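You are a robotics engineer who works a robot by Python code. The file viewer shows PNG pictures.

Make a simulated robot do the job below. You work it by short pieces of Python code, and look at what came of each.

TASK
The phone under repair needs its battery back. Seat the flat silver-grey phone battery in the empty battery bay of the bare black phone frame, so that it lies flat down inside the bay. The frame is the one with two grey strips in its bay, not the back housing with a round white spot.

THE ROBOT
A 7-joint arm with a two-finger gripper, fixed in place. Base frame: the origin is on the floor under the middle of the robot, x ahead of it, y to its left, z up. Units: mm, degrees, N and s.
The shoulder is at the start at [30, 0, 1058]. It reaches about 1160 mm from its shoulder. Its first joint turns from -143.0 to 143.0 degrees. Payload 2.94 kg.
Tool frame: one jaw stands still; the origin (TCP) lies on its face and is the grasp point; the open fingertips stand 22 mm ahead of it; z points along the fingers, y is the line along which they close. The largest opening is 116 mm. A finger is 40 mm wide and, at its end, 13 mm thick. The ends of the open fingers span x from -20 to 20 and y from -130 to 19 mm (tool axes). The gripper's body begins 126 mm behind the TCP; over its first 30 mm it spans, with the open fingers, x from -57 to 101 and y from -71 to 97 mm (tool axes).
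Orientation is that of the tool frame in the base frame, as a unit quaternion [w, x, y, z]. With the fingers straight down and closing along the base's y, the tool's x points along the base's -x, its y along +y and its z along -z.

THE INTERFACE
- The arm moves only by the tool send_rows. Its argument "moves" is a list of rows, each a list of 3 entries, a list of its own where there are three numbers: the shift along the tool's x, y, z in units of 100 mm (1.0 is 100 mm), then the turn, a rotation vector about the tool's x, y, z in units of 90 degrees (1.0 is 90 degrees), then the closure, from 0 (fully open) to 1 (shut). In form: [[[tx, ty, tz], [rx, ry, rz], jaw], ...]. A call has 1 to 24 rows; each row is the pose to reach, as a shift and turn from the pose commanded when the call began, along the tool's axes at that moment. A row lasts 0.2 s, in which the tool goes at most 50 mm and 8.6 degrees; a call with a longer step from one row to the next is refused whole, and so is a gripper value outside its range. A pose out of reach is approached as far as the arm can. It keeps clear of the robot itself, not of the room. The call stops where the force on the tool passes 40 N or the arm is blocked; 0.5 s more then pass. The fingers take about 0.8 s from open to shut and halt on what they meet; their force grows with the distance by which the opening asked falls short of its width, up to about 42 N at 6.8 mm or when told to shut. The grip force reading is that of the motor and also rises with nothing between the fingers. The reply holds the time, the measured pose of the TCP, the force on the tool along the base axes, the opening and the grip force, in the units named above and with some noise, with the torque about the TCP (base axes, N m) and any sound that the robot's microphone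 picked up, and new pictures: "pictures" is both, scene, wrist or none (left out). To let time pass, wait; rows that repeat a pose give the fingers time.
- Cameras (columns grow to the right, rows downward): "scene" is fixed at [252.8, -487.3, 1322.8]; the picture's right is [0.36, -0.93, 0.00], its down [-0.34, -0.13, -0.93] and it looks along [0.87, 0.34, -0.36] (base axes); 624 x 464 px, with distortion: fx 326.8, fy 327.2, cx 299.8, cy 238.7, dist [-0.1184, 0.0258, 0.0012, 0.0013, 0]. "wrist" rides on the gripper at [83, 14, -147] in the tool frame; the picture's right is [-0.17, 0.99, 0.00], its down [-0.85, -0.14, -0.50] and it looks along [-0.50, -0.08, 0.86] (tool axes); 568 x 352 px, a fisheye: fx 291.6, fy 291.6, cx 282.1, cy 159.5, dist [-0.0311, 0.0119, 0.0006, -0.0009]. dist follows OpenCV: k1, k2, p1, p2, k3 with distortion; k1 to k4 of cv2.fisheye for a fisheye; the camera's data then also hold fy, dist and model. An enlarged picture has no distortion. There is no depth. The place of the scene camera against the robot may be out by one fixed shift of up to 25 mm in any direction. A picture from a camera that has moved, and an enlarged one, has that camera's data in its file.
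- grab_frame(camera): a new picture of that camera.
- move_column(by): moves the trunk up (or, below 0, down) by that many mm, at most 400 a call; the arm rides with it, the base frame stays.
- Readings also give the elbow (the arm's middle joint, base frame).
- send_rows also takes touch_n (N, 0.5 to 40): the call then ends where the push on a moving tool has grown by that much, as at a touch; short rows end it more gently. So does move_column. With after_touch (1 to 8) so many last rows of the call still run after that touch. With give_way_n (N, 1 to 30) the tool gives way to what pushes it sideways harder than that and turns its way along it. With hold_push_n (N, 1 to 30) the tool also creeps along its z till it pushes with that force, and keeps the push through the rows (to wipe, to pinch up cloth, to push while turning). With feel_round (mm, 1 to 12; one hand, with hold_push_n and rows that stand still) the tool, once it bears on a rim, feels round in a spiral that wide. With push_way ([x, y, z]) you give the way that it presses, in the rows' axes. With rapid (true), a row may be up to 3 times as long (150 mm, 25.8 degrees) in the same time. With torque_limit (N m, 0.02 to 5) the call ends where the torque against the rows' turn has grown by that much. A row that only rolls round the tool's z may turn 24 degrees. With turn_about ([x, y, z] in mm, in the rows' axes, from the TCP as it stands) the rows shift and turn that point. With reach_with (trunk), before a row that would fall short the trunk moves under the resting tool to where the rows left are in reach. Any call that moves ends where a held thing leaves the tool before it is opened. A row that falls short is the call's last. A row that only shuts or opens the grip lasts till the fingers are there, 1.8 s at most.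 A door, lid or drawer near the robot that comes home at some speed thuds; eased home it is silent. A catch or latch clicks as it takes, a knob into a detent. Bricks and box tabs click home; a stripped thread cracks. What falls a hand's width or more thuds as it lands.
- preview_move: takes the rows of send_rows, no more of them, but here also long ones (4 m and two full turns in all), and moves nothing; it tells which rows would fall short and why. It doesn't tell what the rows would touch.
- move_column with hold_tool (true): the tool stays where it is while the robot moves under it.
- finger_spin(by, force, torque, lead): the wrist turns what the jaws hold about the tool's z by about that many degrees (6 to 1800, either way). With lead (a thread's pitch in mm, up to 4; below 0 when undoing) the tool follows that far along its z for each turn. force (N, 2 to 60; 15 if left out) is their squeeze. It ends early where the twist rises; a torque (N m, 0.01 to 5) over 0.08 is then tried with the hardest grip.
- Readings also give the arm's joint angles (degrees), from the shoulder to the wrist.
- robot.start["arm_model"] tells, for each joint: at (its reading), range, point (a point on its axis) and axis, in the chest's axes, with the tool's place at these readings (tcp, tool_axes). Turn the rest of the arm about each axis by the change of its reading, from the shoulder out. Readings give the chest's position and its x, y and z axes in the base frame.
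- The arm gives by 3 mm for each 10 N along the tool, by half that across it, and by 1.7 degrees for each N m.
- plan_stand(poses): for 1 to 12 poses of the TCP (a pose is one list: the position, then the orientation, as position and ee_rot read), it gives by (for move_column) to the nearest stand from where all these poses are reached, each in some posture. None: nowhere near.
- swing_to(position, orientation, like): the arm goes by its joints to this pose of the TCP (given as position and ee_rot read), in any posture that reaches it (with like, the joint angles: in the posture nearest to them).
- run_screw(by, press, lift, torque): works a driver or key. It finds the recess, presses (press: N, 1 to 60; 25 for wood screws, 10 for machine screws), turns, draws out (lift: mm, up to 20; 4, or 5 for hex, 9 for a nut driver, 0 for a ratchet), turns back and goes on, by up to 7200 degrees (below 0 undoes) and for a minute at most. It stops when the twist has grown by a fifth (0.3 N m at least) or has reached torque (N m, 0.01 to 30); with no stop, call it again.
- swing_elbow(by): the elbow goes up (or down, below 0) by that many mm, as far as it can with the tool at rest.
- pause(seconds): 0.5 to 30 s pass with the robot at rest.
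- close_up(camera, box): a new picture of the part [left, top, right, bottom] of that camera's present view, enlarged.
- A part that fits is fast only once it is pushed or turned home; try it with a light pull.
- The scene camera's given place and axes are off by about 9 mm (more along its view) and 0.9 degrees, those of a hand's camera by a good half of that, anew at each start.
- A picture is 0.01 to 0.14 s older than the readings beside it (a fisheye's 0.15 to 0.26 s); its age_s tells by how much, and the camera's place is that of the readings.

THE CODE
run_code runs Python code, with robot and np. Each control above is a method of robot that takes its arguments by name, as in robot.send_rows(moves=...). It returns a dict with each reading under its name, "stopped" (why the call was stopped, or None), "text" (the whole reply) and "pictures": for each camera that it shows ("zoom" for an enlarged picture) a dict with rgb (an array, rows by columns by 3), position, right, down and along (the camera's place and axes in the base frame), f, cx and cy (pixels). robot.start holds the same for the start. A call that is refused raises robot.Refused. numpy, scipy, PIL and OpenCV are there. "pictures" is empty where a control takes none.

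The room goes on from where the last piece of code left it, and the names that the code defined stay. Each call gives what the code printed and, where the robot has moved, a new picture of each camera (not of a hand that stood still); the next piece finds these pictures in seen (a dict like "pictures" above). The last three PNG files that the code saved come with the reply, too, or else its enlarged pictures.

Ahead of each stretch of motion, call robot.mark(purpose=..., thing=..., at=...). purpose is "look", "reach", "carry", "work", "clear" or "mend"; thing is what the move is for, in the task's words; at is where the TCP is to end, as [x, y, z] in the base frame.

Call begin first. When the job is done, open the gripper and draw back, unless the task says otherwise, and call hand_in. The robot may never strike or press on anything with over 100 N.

Request:
begin()

```text
The code runs in /workdir/runs/start0.
t: 0.0
position: [515.4, 87.8, 1057.3]
ee_rot: [0.001, 0.0, 1.0, 0.001]
ft_force: [0.6, 0.8, 0.6]
wrist_torque: [0.04, 0.0, -0.03]
opening: 116.1
gripper_force: 0.0
joint angles: [-12.7, 9.3, 2.7, 23.3, -5.5, 19.6, 13.1]
elbow: [341.3, 46.9, 1505.7]
trunk travel left (down, up): [-236.0, 254.0]
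chest position: [1.4, 0.1, 1141.8]
chest axes: [[1.0, -0.0002, -0.0017], [0.0002, 1.0, -0.0003], [0.0017, 0.0003, 1.0]]
at 0 s; pictures: scene, wrist
```

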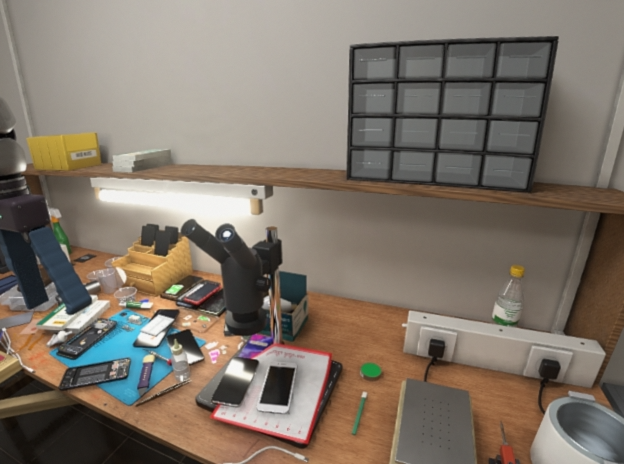

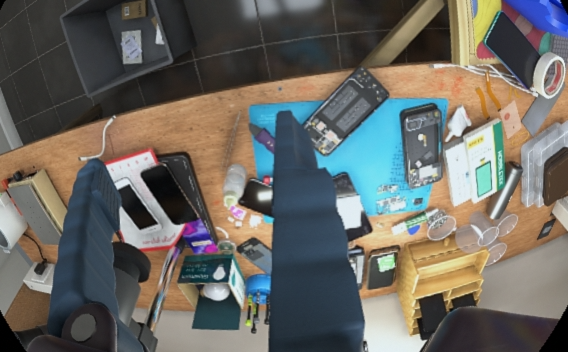

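```python
from PIL import Image
import json
print(robot.start.keys())
for k,v in robot.start['pictures'].items():
    print(k,{a:b for a,b in v.items() if a!='rgb'})
print(robot.start['arm_model'])
a=robot.close_up(camera='scene',box=[40,290,220,425])
b=robot.close_up(camera='wrist',box=[280,50,460,170])
c=robot.close_up(camera='wrist',box=[290,150,410,260])
print(a['text'])
for p in (a,b,c):
    print({x:y for x,y in p['pictures']['zoom'].items() if x!='rgb'},p['pictures']['zoom']['rgb'].shape)
```

```text
dict_keys(['stopped', 'text', 't', 'position', 'ee_rot', 'ft_force', 'wrist_torque', 'opening', 'gripper_force', 'joint angles', 'elbow', 'trunk travel left (down, up)', 'chest position', 'chest axes', 'pictures', 'arm_model'])
scene {'position': array([ 252.8, -487.3, 1322.8]), 'right': array([ 0.3627, -0.9319,  0.    ]), 'down': array([-0.3387, -0.1318, -0.9316]), 'along': array([ 0.8682,  0.3379, -0.3635]), 'f': 326.8, 'cx': 299.8, 'cy': 238.7, 'fy': 327.2, 'dist': array([-0.1184,  0.0258,  0.0012,  0.0013,  0.    ]), 'model': 'radial', 'age_s': 0.051}
wrist {'position': array([ 432.6,  102.1, 1204.6]), 'right': array([ 0.1655,  0.9862, -0.0017]), 'down': array([ 0.8521, -0.1421,  0.5037]), 'along': array([ 0.4965, -0.0848, -0.8639]), 'f': 291.6, 'cx': 282.1, 'cy': 159.5, 'fy': 291.6, 'dist': array([-0.0311,  0.0119,  0.0006, -0.0009]), 'model': 'fisheye', 'age_s': 0.196}
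{'at': [-12.72, 9.32, 2.66, 23.29, -5.51, 19.62, 13.08], 'range': [[-141.0, 141.0], [-24.0, 37.0], [-36.0, 36.0], [-17.0, 37.0], [-164.0, 164.0], [-39.0, 39.0], [-172.0, 172.0]], 'point': [[28.2, -0.3, -84.0], [59.9, 6.8, 133.0], [122.7, 17.8, 253.5], [339.2, 47.5, 364.9], [396.1, 60.7, 329.8], [511.6, 87.5, 181.6], [511.8, 87.5, 121.6]], 'axis': [[0.0017, 0.0003, -1.0], [-0.6604, 2.9264, -0.0002], [1.725, 0.3892, -0.9343], [-0.7076, 3.9232, 0.3278], [0.8351, 0.1936, -0.5149], [-0.6783, 2.9223, -0.0011], [0.0025, 0.0002, -1.0]], 'slides': [False, False, False, False, False, False, False], 'tcp': [512.3, 87.5, -81.4], 'tool_axes': [[-1.0, 0.0002, -0.0025], [0.0002, 1.0, 0.0002], [0.0025, 0.0002, -1.0]]}
2.94 times; it has an f, cx and cy of its own
{'position': array([ 252.8, -487.3, 1322.8]), 'right': array([ 0.3627, -0.9319,  0.    ]), 'down': array([-0.3387, -0.1318, -0.9316]), 'along': array([ 0.8682,  0.3379, -0.3635]), 'f': 961.9, 'cx': 858.8, 'cy': -152.4, 'age_s': 0.051} (458, 624, 3)
{'position': array([ 432.6,  102.1, 1204.6]), 'right': array([ 0.1655,  0.9862, -0.0017]), 'down': array([ 0.8521, -0.1421,  0.5037]), 'along': array([ 0.4965, -0.0848, -0.8639]), 'f': 743.7, 'cx': 5.5, 'cy': 441.3, 'age_s': 0.196} (568, 568, 3)
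{'position': array([ 432.6,  102.1, 1204.6]), 'right': array([ 0.1655,  0.9862, -0.0017]), 'down': array([ 0.8521, -0.1421,  0.5037]), 'along': array([ 0.4965, -0.0848, -0.8639]), 'f': 1211.4, 'cx': -33.2, 'cy': 68.9, 'age_s': 0.196} (568, 568, 3)
at 0 s; pictures: 002_zoom.png, 003_zoom.png, 004_zoom.png
```

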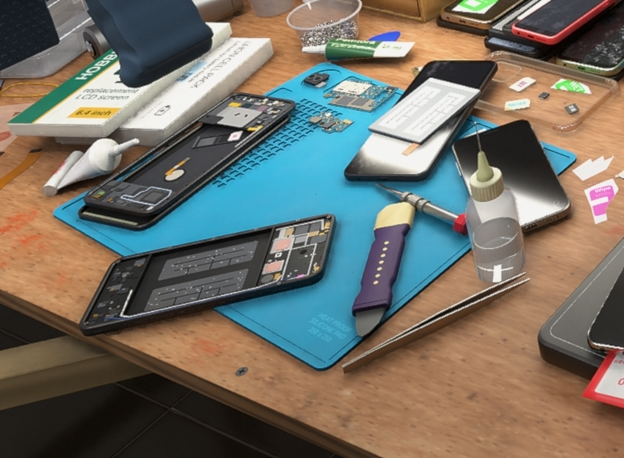

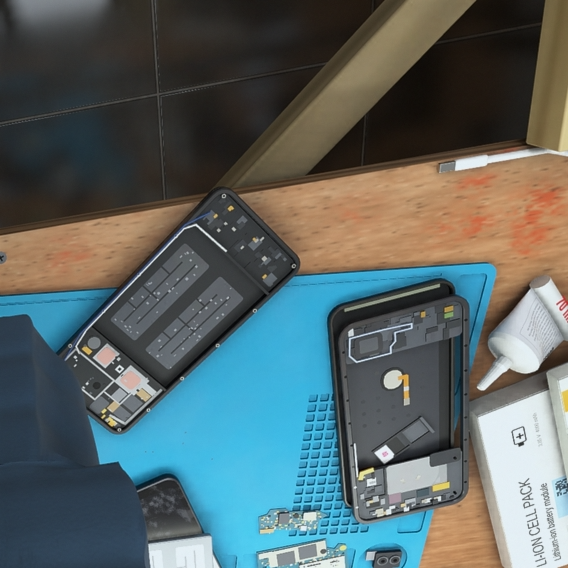

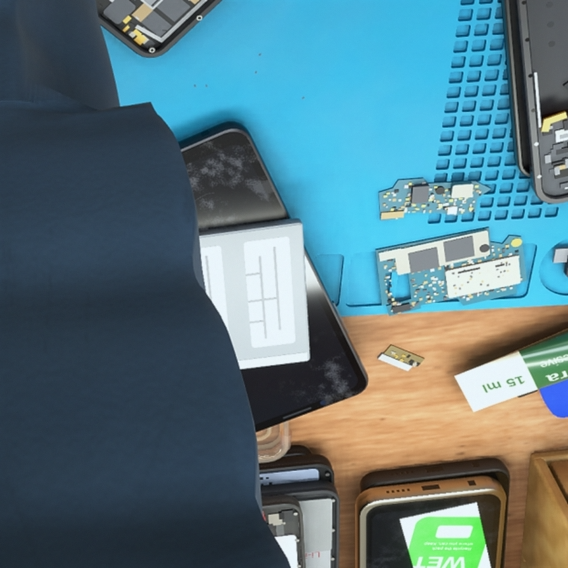

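```python
Z={}
def zoom(name,cam,box):
    r=robot.close_up(camera=cam,box=box)
    Z[name]=r['pictures']['zoom']
    print(name,r['text'],{x:y for x,y in Z[name].items() if x in('f','cx','cy')},Z[name]['rgb'].shape)
    return Z[name]
Z['s0']=a['pictures']['zoom'];Z['w0f']=b['pictures']['zoom'];Z['w0b']=c['pictures']['zoom']
zoom('sb','scene',[120,300,195,356])
zoom('sf','scene',[55,345,135,405])
zoom('wf','wrist',[298,62,394,160])
```

```text
sb 7.51 times; it has an f, cx and cy of its own {'f': 2453.3, 'cx': 1424.4, 'cy': -467.1} (458, 624, 3)
sf 6.36 times; it has an f, cx and cy of its own {'f': 2079.7, 'cx': 1721.1, 'cy': -704.7} (458, 624, 3)
wf 5.24 times; it has an f, cx and cy of its own {'f': 1528.3, 'cx': -82.1, 'cy': 565.0} (568, 568, 3)
at 0 s; pictures: 005_zoom.png, 006_zoom.png, 007_zoom.png
```

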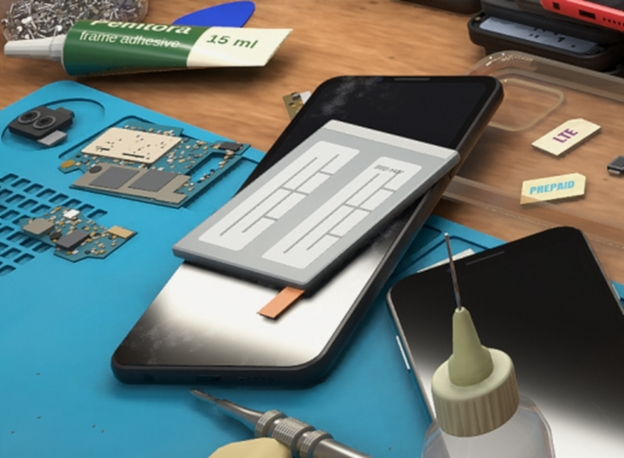

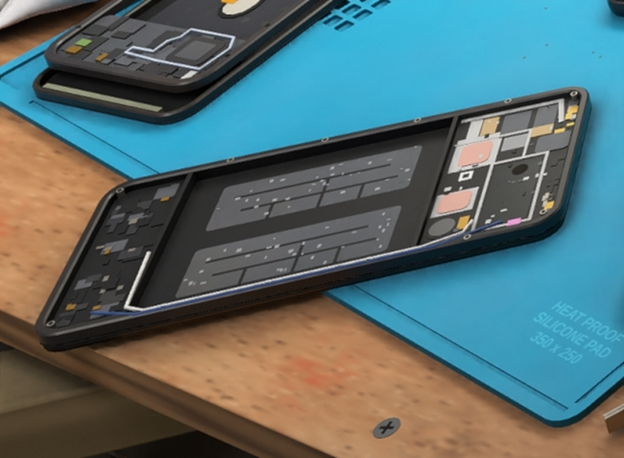

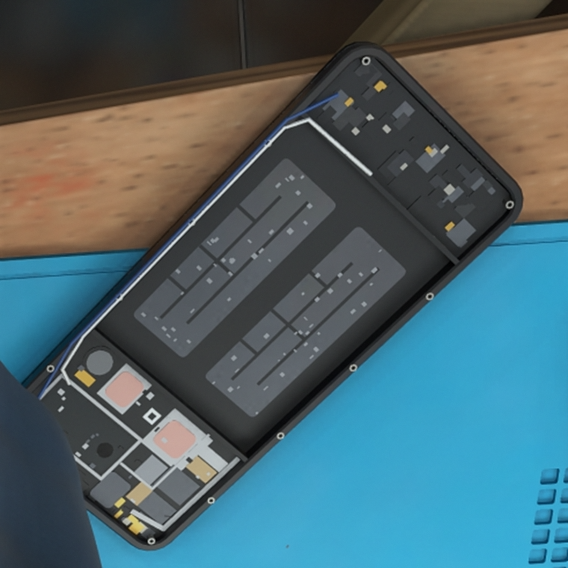

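```python
np.set_printoptions(precision=2,suppress=True)
def ray(c,uv):
    d=c['along']+c['right']*(uv[0]-c['cx'])/c['f']+c['down']*(uv[1]-c['cy'])/c['f']
    return np.array(c['position'],float),d/np.linalg.norm(d)
def tri(*obs):
    A=np.zeros((3,3));B=np.zeros(3);R=[]
    for c,uv in obs:
        o,d=ray(c,uv);M=np.eye(3)-np.outer(d,d);A+=M;B+=M@o;R.append((o,M))
    p=np.linalg.solve(A,B)
    return p,[round(float(np.linalg.norm(M@(p-o))),2) for o,M in R]
def onz(c,uv,z):
    o,d=ray(c,uv);return o+d*(z-o[2])/d[2]
def proj(c,p):
    v=np.array(p)-c['position'];w=v@c['along']
    return np.array([c['cx']+c['f']*(v@c['right'])/w,c['cy']+c['f']*(v@c['down'])/w])
pairs=[((51,324),(366,61)),((120,190),(509,205)),((231,159),(430,296)),((325,139),(353,368)),((417,120),(280,436)),((508,101),(211,500)),((574,94),(151,541)),((467,237),(50,369))]
for s,w in pairs: print(tri((Z['sf'],s),(Z['wf'],w)))
for s,w in [((173,248),(302,222)),((331,121),(309,360))]: print(tri((Z['sb'],s),(Z['w0b'],w)))
print('mat', tri((Z['s0'],(53,212)),(Z['w0f'],(494,264))))
print('screw', tri((Z['s0'],(242,371)),(Z['w0f'],(1,258))))
```

```text
(array([540.27, 212.18, 758.13]), [6.7, 6.7])
(array([588.94, 253.25, 756.88]), [7.21, 7.21])
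(array([612.85, 229.47, 758.53]), [7.4, 7.4])
(array([631.42, 205.16, 760.5 ]), [7.8, 7.8])
(array([649.99, 181.29, 761.93]), [8.12, 8.12])
(array([668.85, 157.87, 762.75]), [8.13, 8.13])
(array([680.07, 137.21, 763.71]), [8.31, 8.31])
(array([614.67, 112.23, 764.17]), [7.79, 7.79])
(array([774.48, 194.19, 769.2 ]), [9.01, 9.01])
(array([849.7 , 193.02, 776.2 ]), [9.87, 9.87])
mat (array([615.53, 384.56, 739.06]), [6.76, 6.76])
screw (array([555.72,  78.22, 753.46]), [7.1, 7.1])
at 0 s; pictures: none, as the robot has not moved
```

```python
zoom('sg','scene',[0,190,130,330])
zoom('wg1','wrist',[230,90,370,240])
zoom('wg2','wrist',[30,140,170,300])
```

```text
sg 2.94 times; it has an f, cx and cy of its own {'f': 961.9, 'cx': 1064.0, 'cy': 160.4} (458, 624, 3)
wg1 3.57 times; it has an f, cx and cy of its own {'f': 1040.1, 'cx': 213.4, 'cy': 262.1} (568, 568, 3)
wg2 1.98 times; it has an f, cx and cy of its own {'f': 578.2, 'cx': 803.2, 'cy': 86.9} (568, 568, 3)
at 0 s; pictures: 008_zoom.png, 009_zoom.png, 010_zoom.png
```

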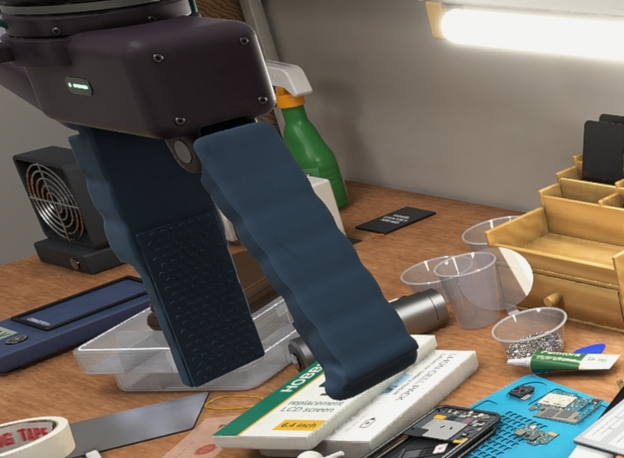

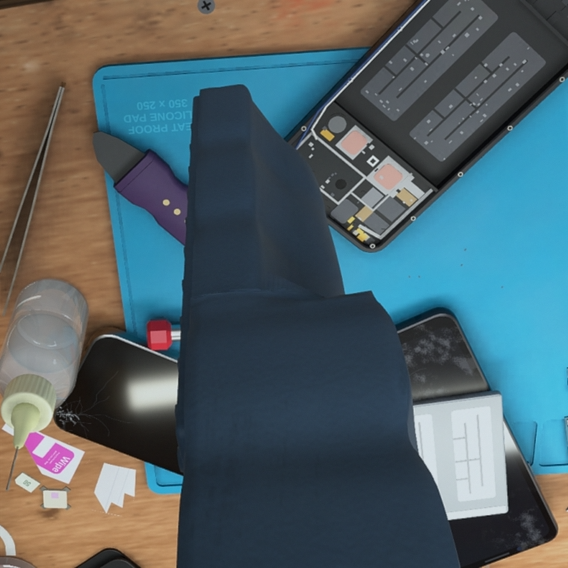

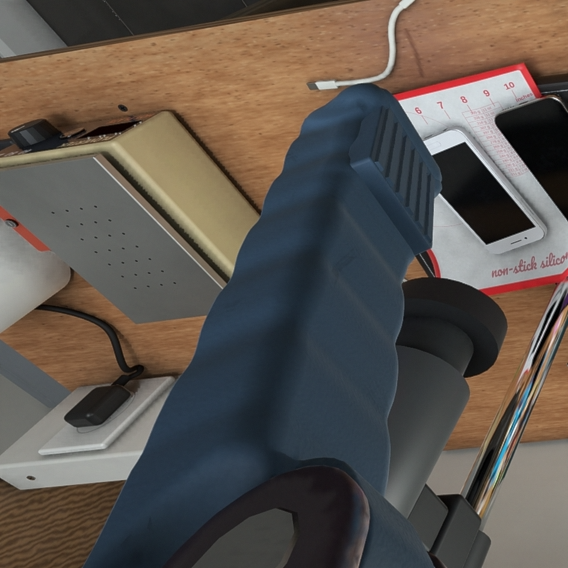

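```python
from scipy.spatial.transform import Rotation as Rot
import cv2
def Rq(q): return Rot.from_quat([q[1],q[2],q[3],q[0]]).as_matrix()
st=robot.start
P0=np.array(st['position']);R0=Rq(st['ee_rot'])
print(st['position'],st['ee_rot'])
def totool(c,P,R):
    d=dict(c);d['position']=R.T@(c['position']-P)
    for k in('right','down','along'):d[k]=R.T@c[k]
    return d
g1=totool(Z['wg1'],P0,R0);g2=totool(Z['wg2'],P0,R0)
np.set_printoptions(precision=4,suppress=True)
print({k:g1[k] for k in('position','right','down','along')})
np.set_printoptions(precision=2,suppress=True)
for p in [(-20,0,22),(-20,13,22),(20,0,22),(20,13,22),(20,0,0)]: print(p,proj(g1,p))
for p in [(-20,-116,22),(-20,-130,22),(20,-116,22),(20,-116,0),(-20,-116,0),(20,-116,-20)]: print(p,proj(g2,p))
def onx(c,uv,x):
    o,d=ray(c,uv);return o+d*(x-o[0])/d[0]
for uv in [(355,85),(385,108),(368,160),(250,540)]: print(uv,onx(g2,uv,20))
for uv in [(440,180),(430,245)]: print(uv,onx(g2,uv,-20))
def enh(n,g=0.5,s=2):
    im=(255*(Z[n]['rgb']/255.)**g).astype(np.uint8)
    Image.fromarray(im).resize((im.shape[1]*s,im.shape[0]*s),Image.LANCZOS).save(n+'_e.png')
zoom('wg3','wrist',[255,100,335,190]);enh('wg3')
zoom('wg4','wrist',[65,150,135,245]);enh('wg4')
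zoom('sg2','scene',[10,265,100,325]);enh('sg2')
```

```text
[515.4, 87.8, 1057.3] [0.001, 0.0, 1.0, 0.001]
{'position': array([  82.5053,   14.5947, -147.4364]), 'right': array([-0.1655,  0.9862,  0.004 ]), 'down': array([-0.8531, -0.1411, -0.5023]), 'along': array([-0.4948, -0.0865,  0.8647])}
(-20, 0, 22) [230.43 285.17]
(-20, 13, 22) [298.08 275.64]
(20, 0, 22) [193.78  89.11]
(20, 13, 22) [268.75  77.28]
(20, 0, 0) [190.87 140.48]
(-20, -116, 22) [495.01 144.49]
(-20, -130, 22) [458.73 149.6 ]
(20, -116, 22) [442.42  45.99]
(20, -116, 0) [401.68  79.05]
(-20, -116, 0) [463.81 183.98]
(20, -116, -20) [355.82 116.27]
(355, 85) [  20.   -131.58    0.93]
(385, 108) [  20.   -109.27  -17.64]
(368, 160) [ 20.   -96.1  -43.07]
(250, 540) [  20.    -56.35 -118.37]
(440, 180) [ -20.   -126.83    4.2 ]
(430, 245) [ -20.   -111.08  -27.84]
wg3 6.16 times; it has an f, cx and cy of its own {'f': 1796.2, 'cx': 201.4, 'cy': 376.8} (568, 568, 3)
wg4 4.55 times; it has an f, cx and cy of its own {'f': 1325.7, 'cx': 1304.5, 'cy': 54.6} (568, 568, 3)
sg2 5.57 times; it has an f, cx and cy of its own {'f': 1820.5, 'cx': 1792.5, 'cy': -111.8} (458, 624, 3)
at 0 s; pictures: wg3_e.png, wg4_e.png, sg2_e.png
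```

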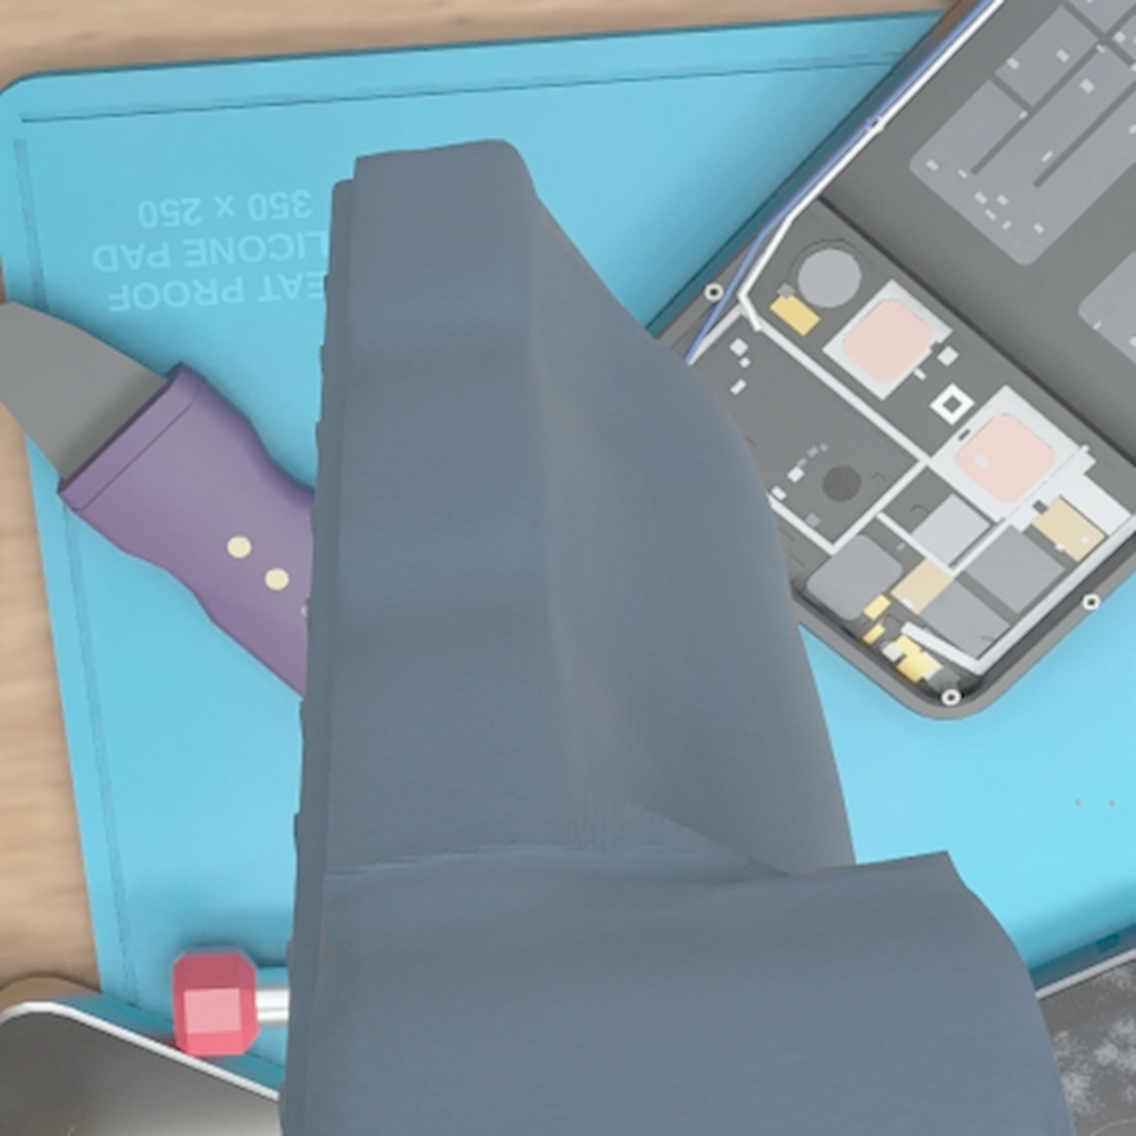

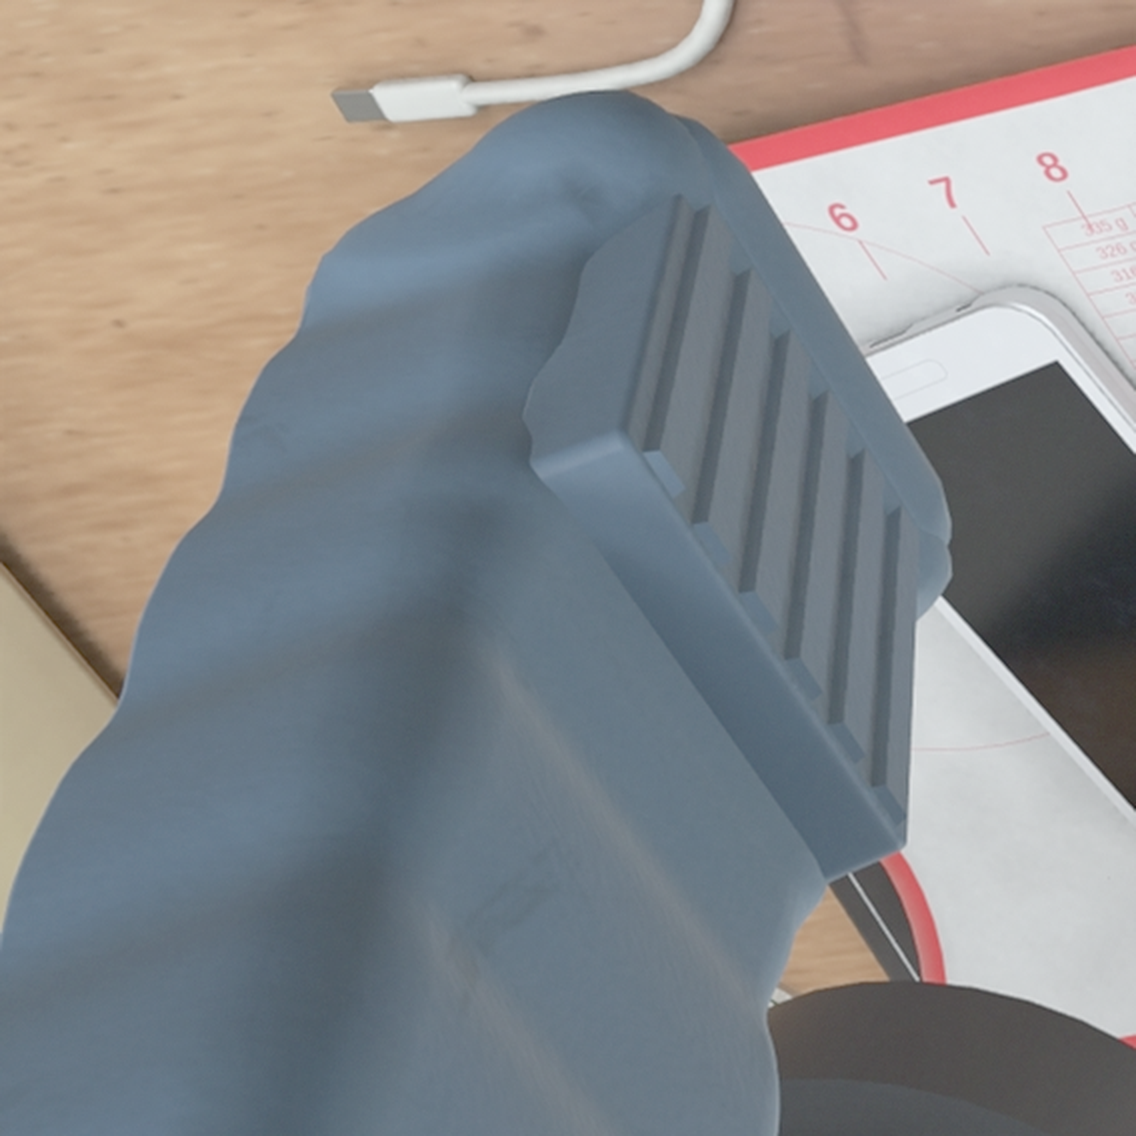

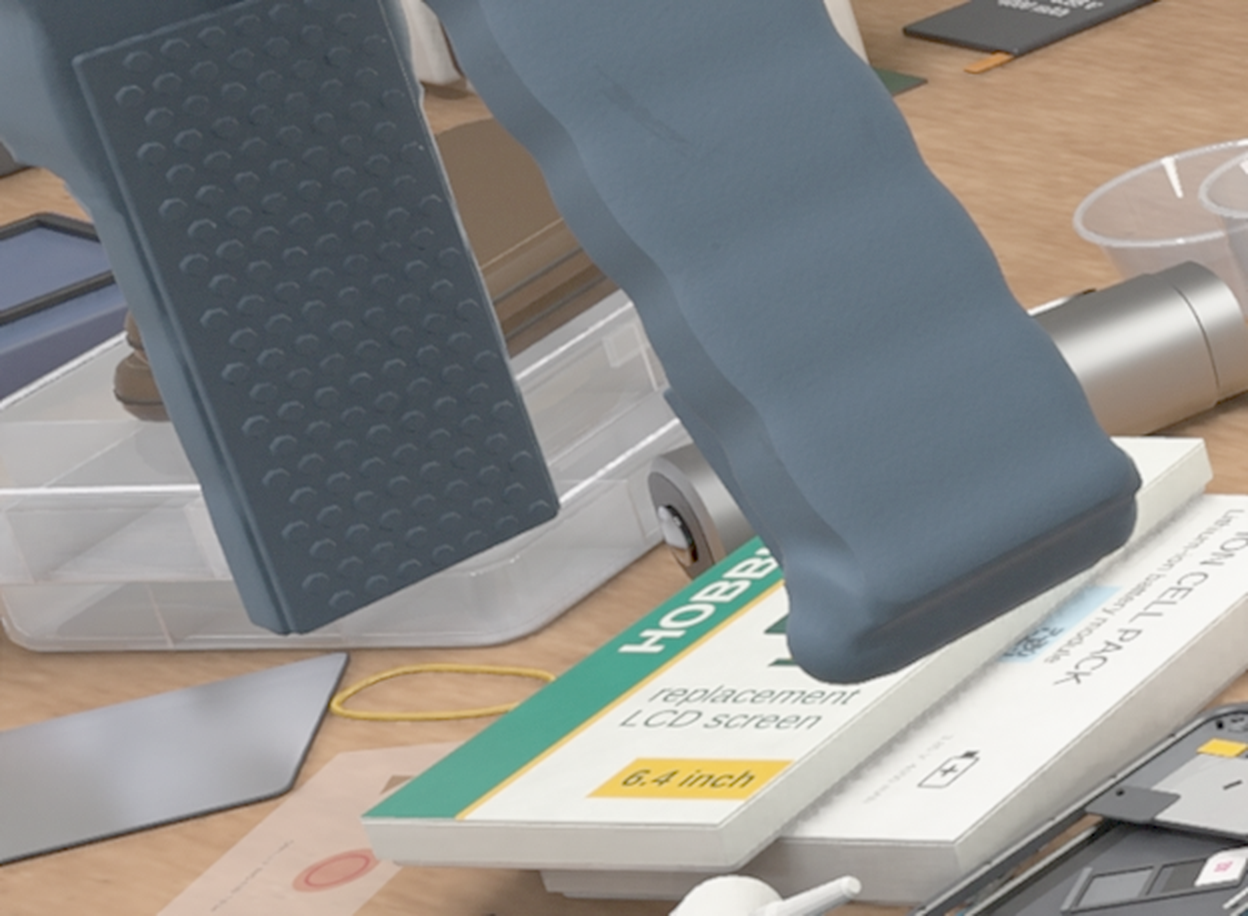

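```python
S={'last':robot.start}
def Rdown(yaw,tilt=0,pitch=0):
    return Rot.from_euler('z',yaw,degrees=True).as_matrix()@np.diag([-1.,1,-1])@Rot.from_euler('xy',[tilt,pitch],degrees=True).as_matrix()
CMD={'P':np.array([515.4,87.8,1057.3]),'R':Rdown(0),'j':0.0}
def mkrows(P,R,j,n,ease=True):
    dp=CMD['R'].T@(np.array(P,float)-CMD['P']);rv=Rot.from_matrix(CMD['R'].T@R).as_rotvec(degrees=True)
    rows=[]
    for i in range(1,n+1):
        t=i/n;s=(0.5*t+0.5*(3*t*t-2*t**3)) if ease else t
        rows.append([list(map(float,dp*s/100)),list(map(float,rv*s/90)),float(CMD['j']+(j-CMD['j'])*t)])
    return rows
def rep(r):
    S['last']=r
    print({k:r[k] for k in('stopped','t','position','ee_rot','ft_force','wrist_torque','opening','gripper_force','joint angles')})
def go(P,R=None,j=None,n=6,ease=True,**kw):
    R=CMD['R'] if R is None else R;j=CMD['j'] if j is None else j
    r=robot.send_rows(moves=mkrows(P,R,j,n,ease),**kw)
    CMD.update(P=np.array(P,float),R=R,j=j)
    if r['stopped']: print(r['text'])
    rep(r);return r
# full-view tiles at the start for later calibration
V={}
def tiles(name,boxes=None):
    out=[]
    for bx in (boxes or [[x,y,x+130,y+130] for x in (100,220,340) for y in (0,110,220)]):
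        out.append(robot.close_up(camera='wrist',box=bx)['pictures']['zoom'])
    V[name]={'tiles':out,'P':np.array(S['last']['position']),'R':Rq(S['last']['ee_rot']),'full':robot.grab_frame(camera='wrist')['pictures']['wrist']}
tiles('v0')
print([t['position'] for t in V['v0']['tiles']][:4],[t['along'].tolist() for t in V['v0']['tiles']][:4])
def q_of(R):
    q=Rot.from_matrix(R).as_quat();return [float(q[3]),float(q[0]),float(q[1]),float(q[2])]
print(robot.plan_stand(poses=[[812,195,790]+q_of(Rdown(0)),[632,202,780]+q_of(Rdown(-52)),[588,168,780]+q_of(Rdown(128))])['text'])
print(robot.preview_move(moves=mkrows([812,195,780],Rdown(0),0.4,10))['text'])
```

```text
[array([ 432.6,  102.1, 1204.6]), array([ 432.6,  102.1, 1204.6]), array([ 432.6,  102.1, 1204.6]), array([ 432.6,  102.1, 1204.6])] [[0.4965, -0.0848, -0.8639], [0.4965, -0.0848, -0.8639], [0.4965, -0.0848, -0.8639], [0.4965, -0.0848, -0.8639]]
by: None
would fall short: row 8, 9, 10 (row 8: the arm can't take that pose from this posture; short by 33.0 mm and 0.0 degrees; no clear posture reaches the last pose from here; it does with the tool turned by [21.0, -21.0, 0.0] degrees about the base axes; with reach_with the robot looks for a place from which the rows are in reach)
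at 0 s; pictures: scene, wrist, 020_zoom.png, 021_zoom.png, 022_zoom.png
```

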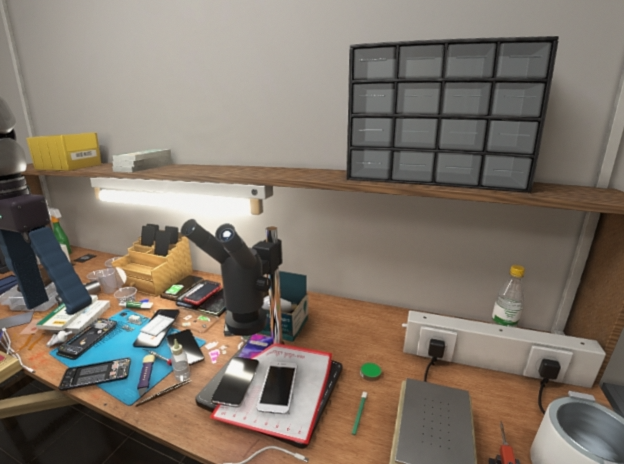

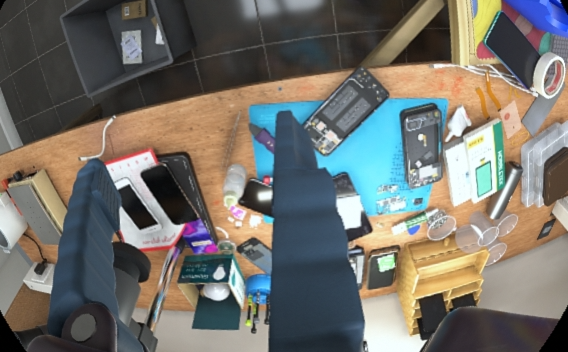

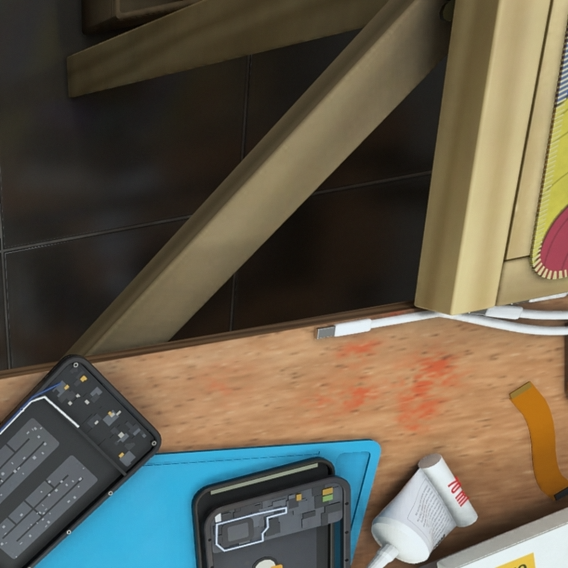

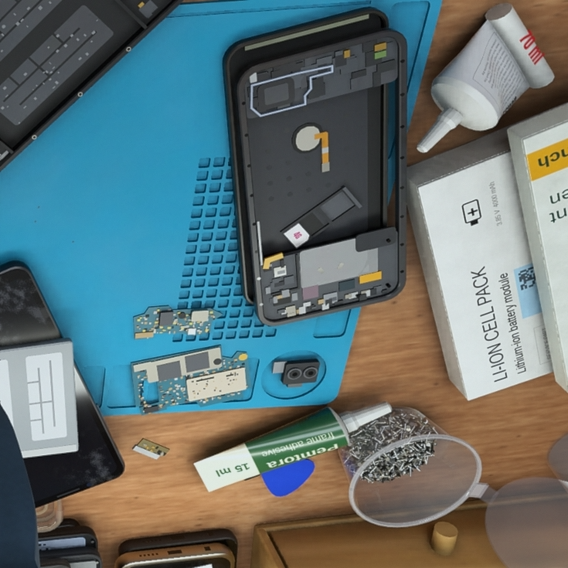

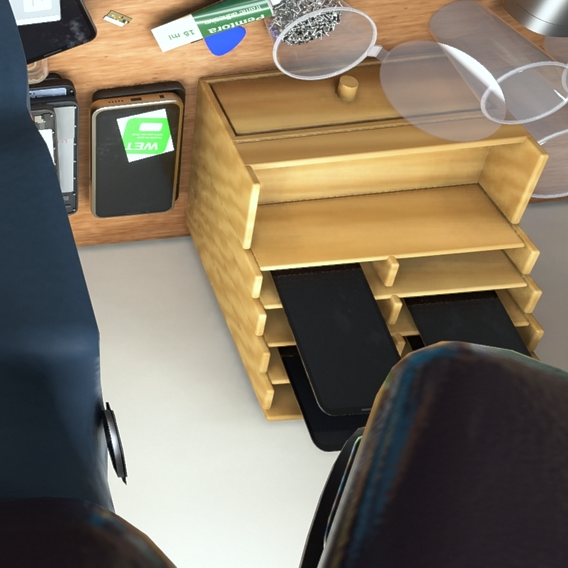

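```python
for p,y in [([812,195,790],0),([812,140,790],180),([775,165,790],90),([850,165,790],-90),([632,202,780],-52),([588,168,780],128),([812,195,860],0),([780,195,780],0)]:
    print(p,y,robot.plan_stand(poses=[p+q_of(Rdown(y))])['text'])
for pit in (-10,-5,5,10):
    print(pit,Rdown(0,0,pit)[:,2],robot.plan_stand(poses=[[812,195,790]+q_of(Rdown(0,0,pit))])['text'])
print(robot.preview_move(moves=mkrows([812,195,860],Rdown(0),0.4,10))['text'])
print(robot.preview_move(moves=mkrows([632,202,780],Rdown(-52),0.4,10))['text'])
print(robot.preview_move(moves=mkrows([660,175,975],Rdown(0),0.4,10))['text'])
```

```text
[812, 195, 790] 0 by: None
[812, 140, 790] 180 by: None
[775, 165, 790] 90 by: None
[850, 165, 790] -90 by: None
[632, 202, 780] -52 by: 0.0
[588, 168, 780] 128 by: 0.0
[812, 195, 860] 0 by: None
[780, 195, 780] 0 by: None
-10 [ 0.17  0.   -0.98] by: None
-5 [ 0.09  0.   -1.  ] by: None
5 [-0.09  0.   -1.  ] by: None
10 [-0.17  0.   -0.98] by: None
would fall short: row 8, 9, 10 (row 8: the arm can't take that pose from this posture; short by 29.0 mm and 0.0 degrees; no clear posture reaches the last pose from here; it does with the tool turned by [0.0, -15.0, 0.0] degrees about the base axes; with reach_with the robot looks for a place from which the rows are in reach)
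every row is in reach
every row is in reach
at 0 s; pictures: scene, wrist
```

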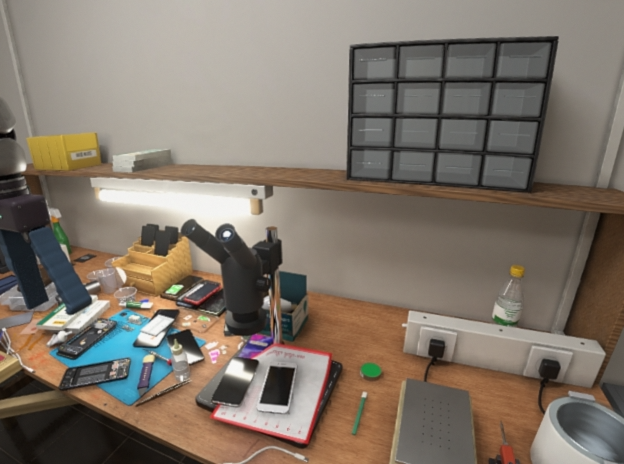

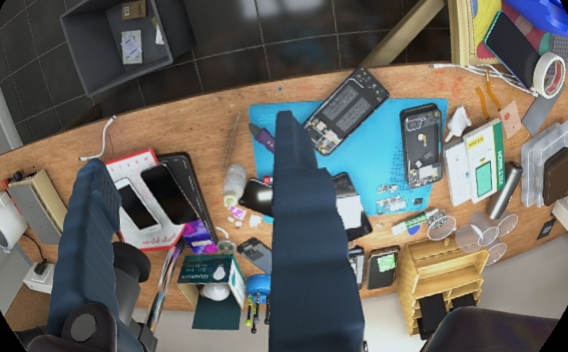

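```python
import re,time
def short(P,R):
    t=robot.preview_move(moves=mkrows(P,R,0.4,1))['text']
    m=re.search(r'short by ([\d.]+) mm and ([\d.]+)',t)
    return (float(m.group(1)),float(m.group(2))) if m else (0 if 'every' in t else t)
t0=time.time()
for z in (600,700,780,860,940,1010):
    print(z,[short([x,195,z],Rdown(0)) for x in (720,760,812)])
print(time.time()-t0)
for pit in (-10,-15,-20,-25,-30):
    print(pit,[short([812,195,z],Rdown(0,0,pit)) for z in (780,860,940)])
print(time.time()-t0)
```

```text
600 [(59.0, 0.0), (102.0, 0.0), (157.0, 0.0)]
700 [(10.0, 0.0), (59.0, 0.0), (118.0, 0.0)]
780 [0, (36.0, 0.0), (99.0, 0.0)]
860 [0, (29.0, 0.0), (87.0, 0.0)]
940 [0, (29.0, 0.0), (84.0, 0.0)]
1010 [0, (36.0, 0.0), (88.0, 0.0)]
8.727083921432495
-10 [(40.0, 1.0), (28.0, 1.0), (31.0, 1.0)]
-15 [(6.0, 0.0), 0, 0]
-20 [0, 0, 0]
-25 [0, 0, 0]
-30 [0, 0, 0]
11.433731079101562
at 0 s; pictures: scene, wrist
```

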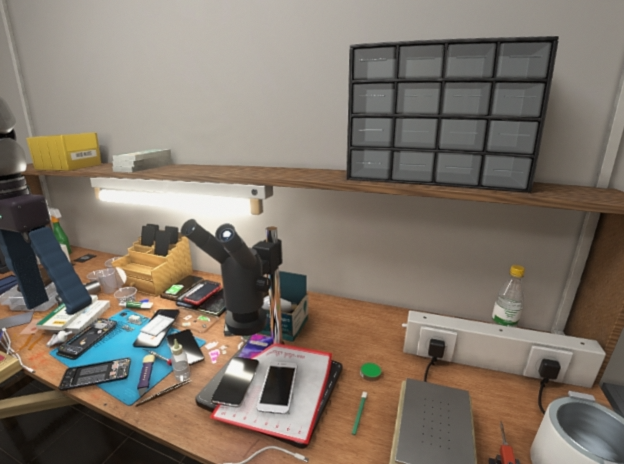

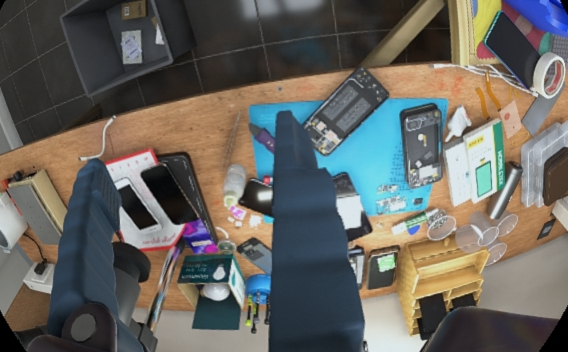

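```python
from scipy.optimize import least_squares
g4=totool(Z['wg4'],P0,R0);g3=totool(Z['wg3'],P0,R0)
def sym(c,u1,u2,x0=(18,-100,0)):
    f=lambda p:np.r_[proj(c,p)-u1,proj(c,[-p[0],p[1],p[2]])-u2]
    s=least_squares(f,x0);return s.x,s.fun
h=lambda *a:np.array(a)/2-0.25
print(sym(g4,h(680,195),h(918,535)))
print(sym(g4,h(625,430),h(903,845)))
print(sym(g4,h(710,207),h(903,510)))
print(sym(g4,h(680,118),h(948,545)))
for uv in [(357,157),(505,140),(335,185),(352,181)]:
    print(uv,onx(g3,h(*uv),20),onx(g3,h(*uv),19))
sg=totool(Z['sg2'],P0,R0)
def ony(c,uv,y):
    o,d=ray(c,uv);return o+d*(y-o[1])/d[1]
for uv in [(290,633),(558,513),(75,60),(250,622)]: print(uv,ony(sg,h(*uv),0))
```

```text
(array([  14.55, -122.  ,   -3.81]), array([ 4.4 , -2.75, -4.77,  2.98]))
(array([  15.42, -104.55,  -34.12]), array([-0.39,  0.26,  0.43, -0.29]))
(array([  12.67, -122.15,   -2.81]), array([ 0.77, -0.48, -0.83,  0.52]))
(array([  17.96, -123.13,   -0.06]), array([ 0.81, -0.5 , -0.89,  0.55]))
(357, 157) [20.    1.09 21.48] [19.    0.88 24.19]
(505, 140) [20.    8.5  20.61] [19.    8.4  23.29]
(335, 185) [20.    0.05 18.12] [19.   -0.18 20.77]
(352, 181) [20.    0.89 18.3 ] [19.    0.67 20.95]
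(290, 633) [32.53  0.   25.69]
(558, 513) [-1.13  0.   26.73]
(75, 60) [ 31.69   0.   -61.14]
(250, 622) [36.1   0.   21.61]
at 0 s; pictures: none, as the robot has not moved
```

```python
robot.mark(purpose='reach',thing='phone battery',at=[812,200,800])
r=go([650,185,945],Rdown(0,0,-6),0.22,n=8)
tiles('v1')
def fproj(c,p):
    v=np.array(p,float)-c['position'];x=v@c['right'];y=v@c['down'];z=v@c['along']
    k=c['dist']
    if c['model']=='fisheye':
        rr=np.hypot(x,y);th=np.arctan2(rr,z);td=th*(1+k[0]*th**2+k[1]*th**4+k[2]*th**6+k[3]*th**8)
        return np.array([c['cx']+c['f']*td*x/rr,c['cy']+c['fy']*td*y/rr])
    x/=z;y/=z;r2=x*x+y*y;m=1+k[0]*r2+k[1]*r2*r2
    return np.array([c['cx']+c['f']*(x*m+2*k[2]*x*y+k[3]*(r2+2*x*x)),c['cy']+c['fy']*(y*m+k[2]*(r2+2*y*y)+2*k[3]*x*y)])
def boxof(c,pts,m=8):
    u=np.array([fproj(c,p) for p in pts]);lo=u.min(0)-m;hi=u.max(0)+m
    H,W=c['rgb'].shape[:2]
    return [int(max(lo[0],0)),int(max(lo[1],0)),int(min(hi[0],W)),int(min(hi[1],H))]
FR=[(535,212,758),(589,258,757),(685,137,763),(625,90,764)]
BT=[(765,200,770),(855,200,775),(855,130,775),(765,130,770)]
c=V['v1']['full']
zoom('f1','wrist',boxof(c,FR));zoom('b1','wrist',boxof(c,BT,15));zoom('j1','wrist',[90,115,200,230])
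```

```text
{'stopped': None, 't': 2.9, 'position': [649.0, 185.5, 949.9], 'ee_rot': [0.052, 0.001, 0.999, 0.002], 'ft_force': [-0.6, -0.8, -0.2], 'wrist_torque': [-0.01, -0.01, 0.01], 'opening': 90.0, 'gripper_force': 0.0, 'joint angles': [-17.9, 18.5, 0.3, 15.9, -2.4, 18.5, 18.8]}
f1 3.12 times; it has an f, cx and cy of its own {'f': 909.9, 'cx': 357.4, 'cy': 663.9} (568, 568, 3)
b1 6.16 times; it has an f, cx and cy of its own {'f': 1796.2, 'cx': 291.1, 'cy': 181.8} (568, 568, 3)
j1 3.76 times; it has an f, cx and cy of its own {'f': 1096.6, 'cx': 886.2, 'cy': 222.0} (568, 568, 3)
at 3 s; pictures: scene, wrist, 088_zoom.png, 089_zoom.png, 090_zoom.png
```

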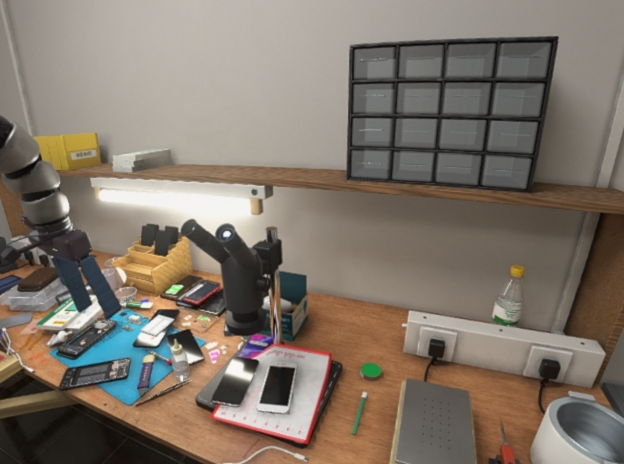

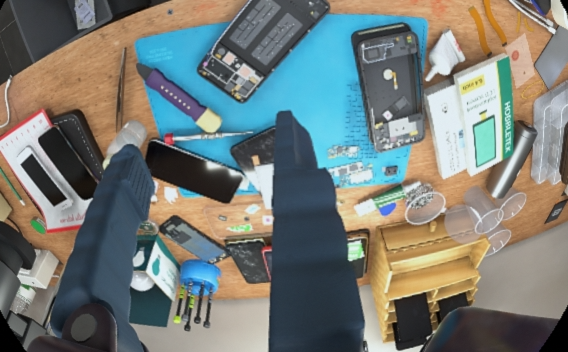

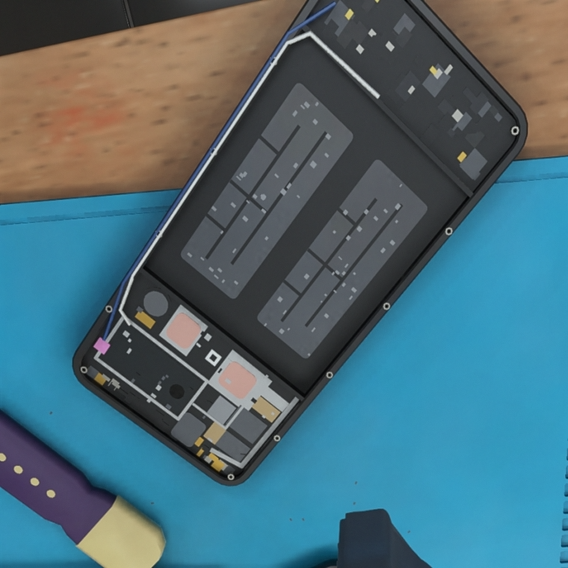

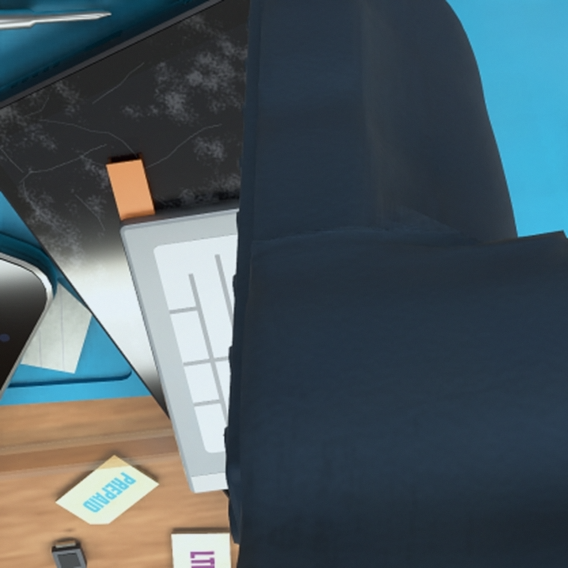

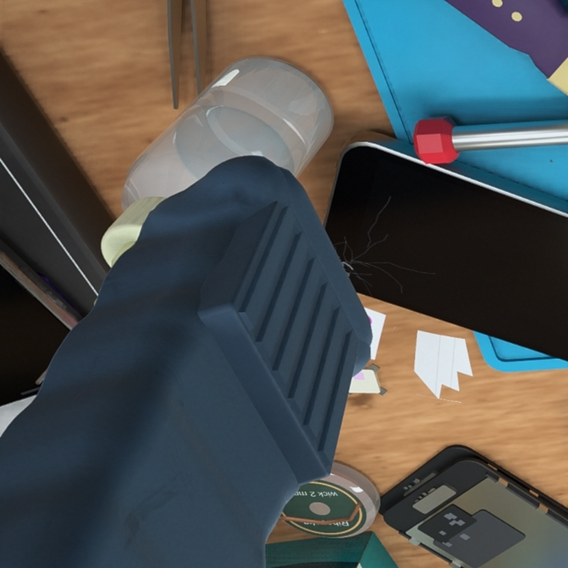

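```python
scr={'A':{'sf':(51,324),'wf':(366,61)},
'B':{'sf':(120,190),'wf':(509,205),'f1':(514.5,130.5)},
'C':{'sf':(231,159),'wf':(430,296),'f1':(448.5,231)},
'D':{'sf':(325,139),'wf':(353,368),'f1':(386.5,306)},
'E':{'sf':(417,120),'wf':(280,436),'f1':(329.5,374.5)},
'F':{'sf':(508,101),'wf':(211,500),'f1':(276.5,437.5)},
'G':{'sf':(574,94),'wf':(151,541),'f1':(230.5,476.5)},
'H':{'sf':(467,237),'wf':(50,369),'f1':(108.5,309)}}
for k,o in scr.items():
    if 'f1' in o: print(k,tri((Z['wf'],o['wf']),(Z['f1'],o['f1'])))
print([t['position'] for t in V['v1']['tiles']][:4],[t['along'].tolist() for t in V['v1']['tiles']][:4])
print(r['text'])
j1=totool(Z['j1'],V['v1']['P'],V['v1']['R'])
print(j1['position'],j1['along'].tolist())
print(sym(j1,(277,202),(354,335)))
print(sym(j1,(232,303),(330,474)))
V['s']={'tiles':[robot.close_up(camera='scene',box=bx)['pictures']['zoom'] for bx in ([40,300,130,370],[110,290,200,360],[120,345,210,412],[185,330,275,400],[170,270,260,340],[240,350,340,440])]}
zoom('sg3','scene',[60,270,140,330]);enh('sg3')
```

```text
B (array([591.68, 248.34, 769.54]), [0.22, 0.22])
C (array([616.09, 225.72, 769.42]), [0.06, 0.06])
D (array([635.78, 202.64, 769.02]), [0.17, 0.17])
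E (array([655.34, 179.52, 768.73]), [0.2, 0.2])
F (array([674.42, 156.39, 769.2 ]), [0.06, 0.06])
G (array([686.59, 136.05, 768.73]), [0.09, 0.09])
H (array([620.77, 110.9 , 769.21]), [0.09, 0.09])
[array([ 551.6,  200.5, 1086.6]), array([ 551.6,  200.5, 1086.6]), array([ 551.6,  200.5, 1086.6]), array([ 551.6,  200.5, 1086.6])] [[0.5827, -0.0814, -0.8086], [0.5827, -0.0814, -0.8086], [0.5827, -0.0814, -0.8086], [0.5827, -0.0814, -0.8086]]
t: 2.9
position: [649.0, 185.5, 949.9]
ee_rot: [0.052, 0.001, 0.999, 0.002]
ft_force: [-0.6, -0.8, -0.2]
wrist_torque: [-0.01, -0.01, 0.01]
opening: 90.0
gripper_force: 0.0
joint angles: [-17.9, 18.5, 0.3, 15.9, -2.4, 18.5, 18.8]
elbow: [439.2, 132.6, 1385.0]
joints allow a turn about the tool's z of: [150.0, -190.0]
trunk travel left (down, up): [-236.0, 254.0]
chest position: [1.9, 0.6, 1141.8]
chest axes: [[1.0, 0.0, -0.0022], [0.0, 1.0, -0.0007], [0.0022, 0.0007, 1.0]]
[  82.71   15.39 -146.01] [-0.4957818021204944, -0.08366980144097691, 0.8644067208282121]
(array([ 13.83, -95.66,   9.12]), array([ 3.61, -1.83, -3.89,  1.97]))
(array([ 15.48, -84.18, -25.3 ]), array([ 0.59, -0.33, -0.65,  0.37]))
sg3 6.64 times; it has an f, cx and cy of its own {'f': 2169.3, 'cx': 1719.1, 'cy': -203.1} (458, 624, 3)
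at 3 s; pictures: sg3_e.png
```

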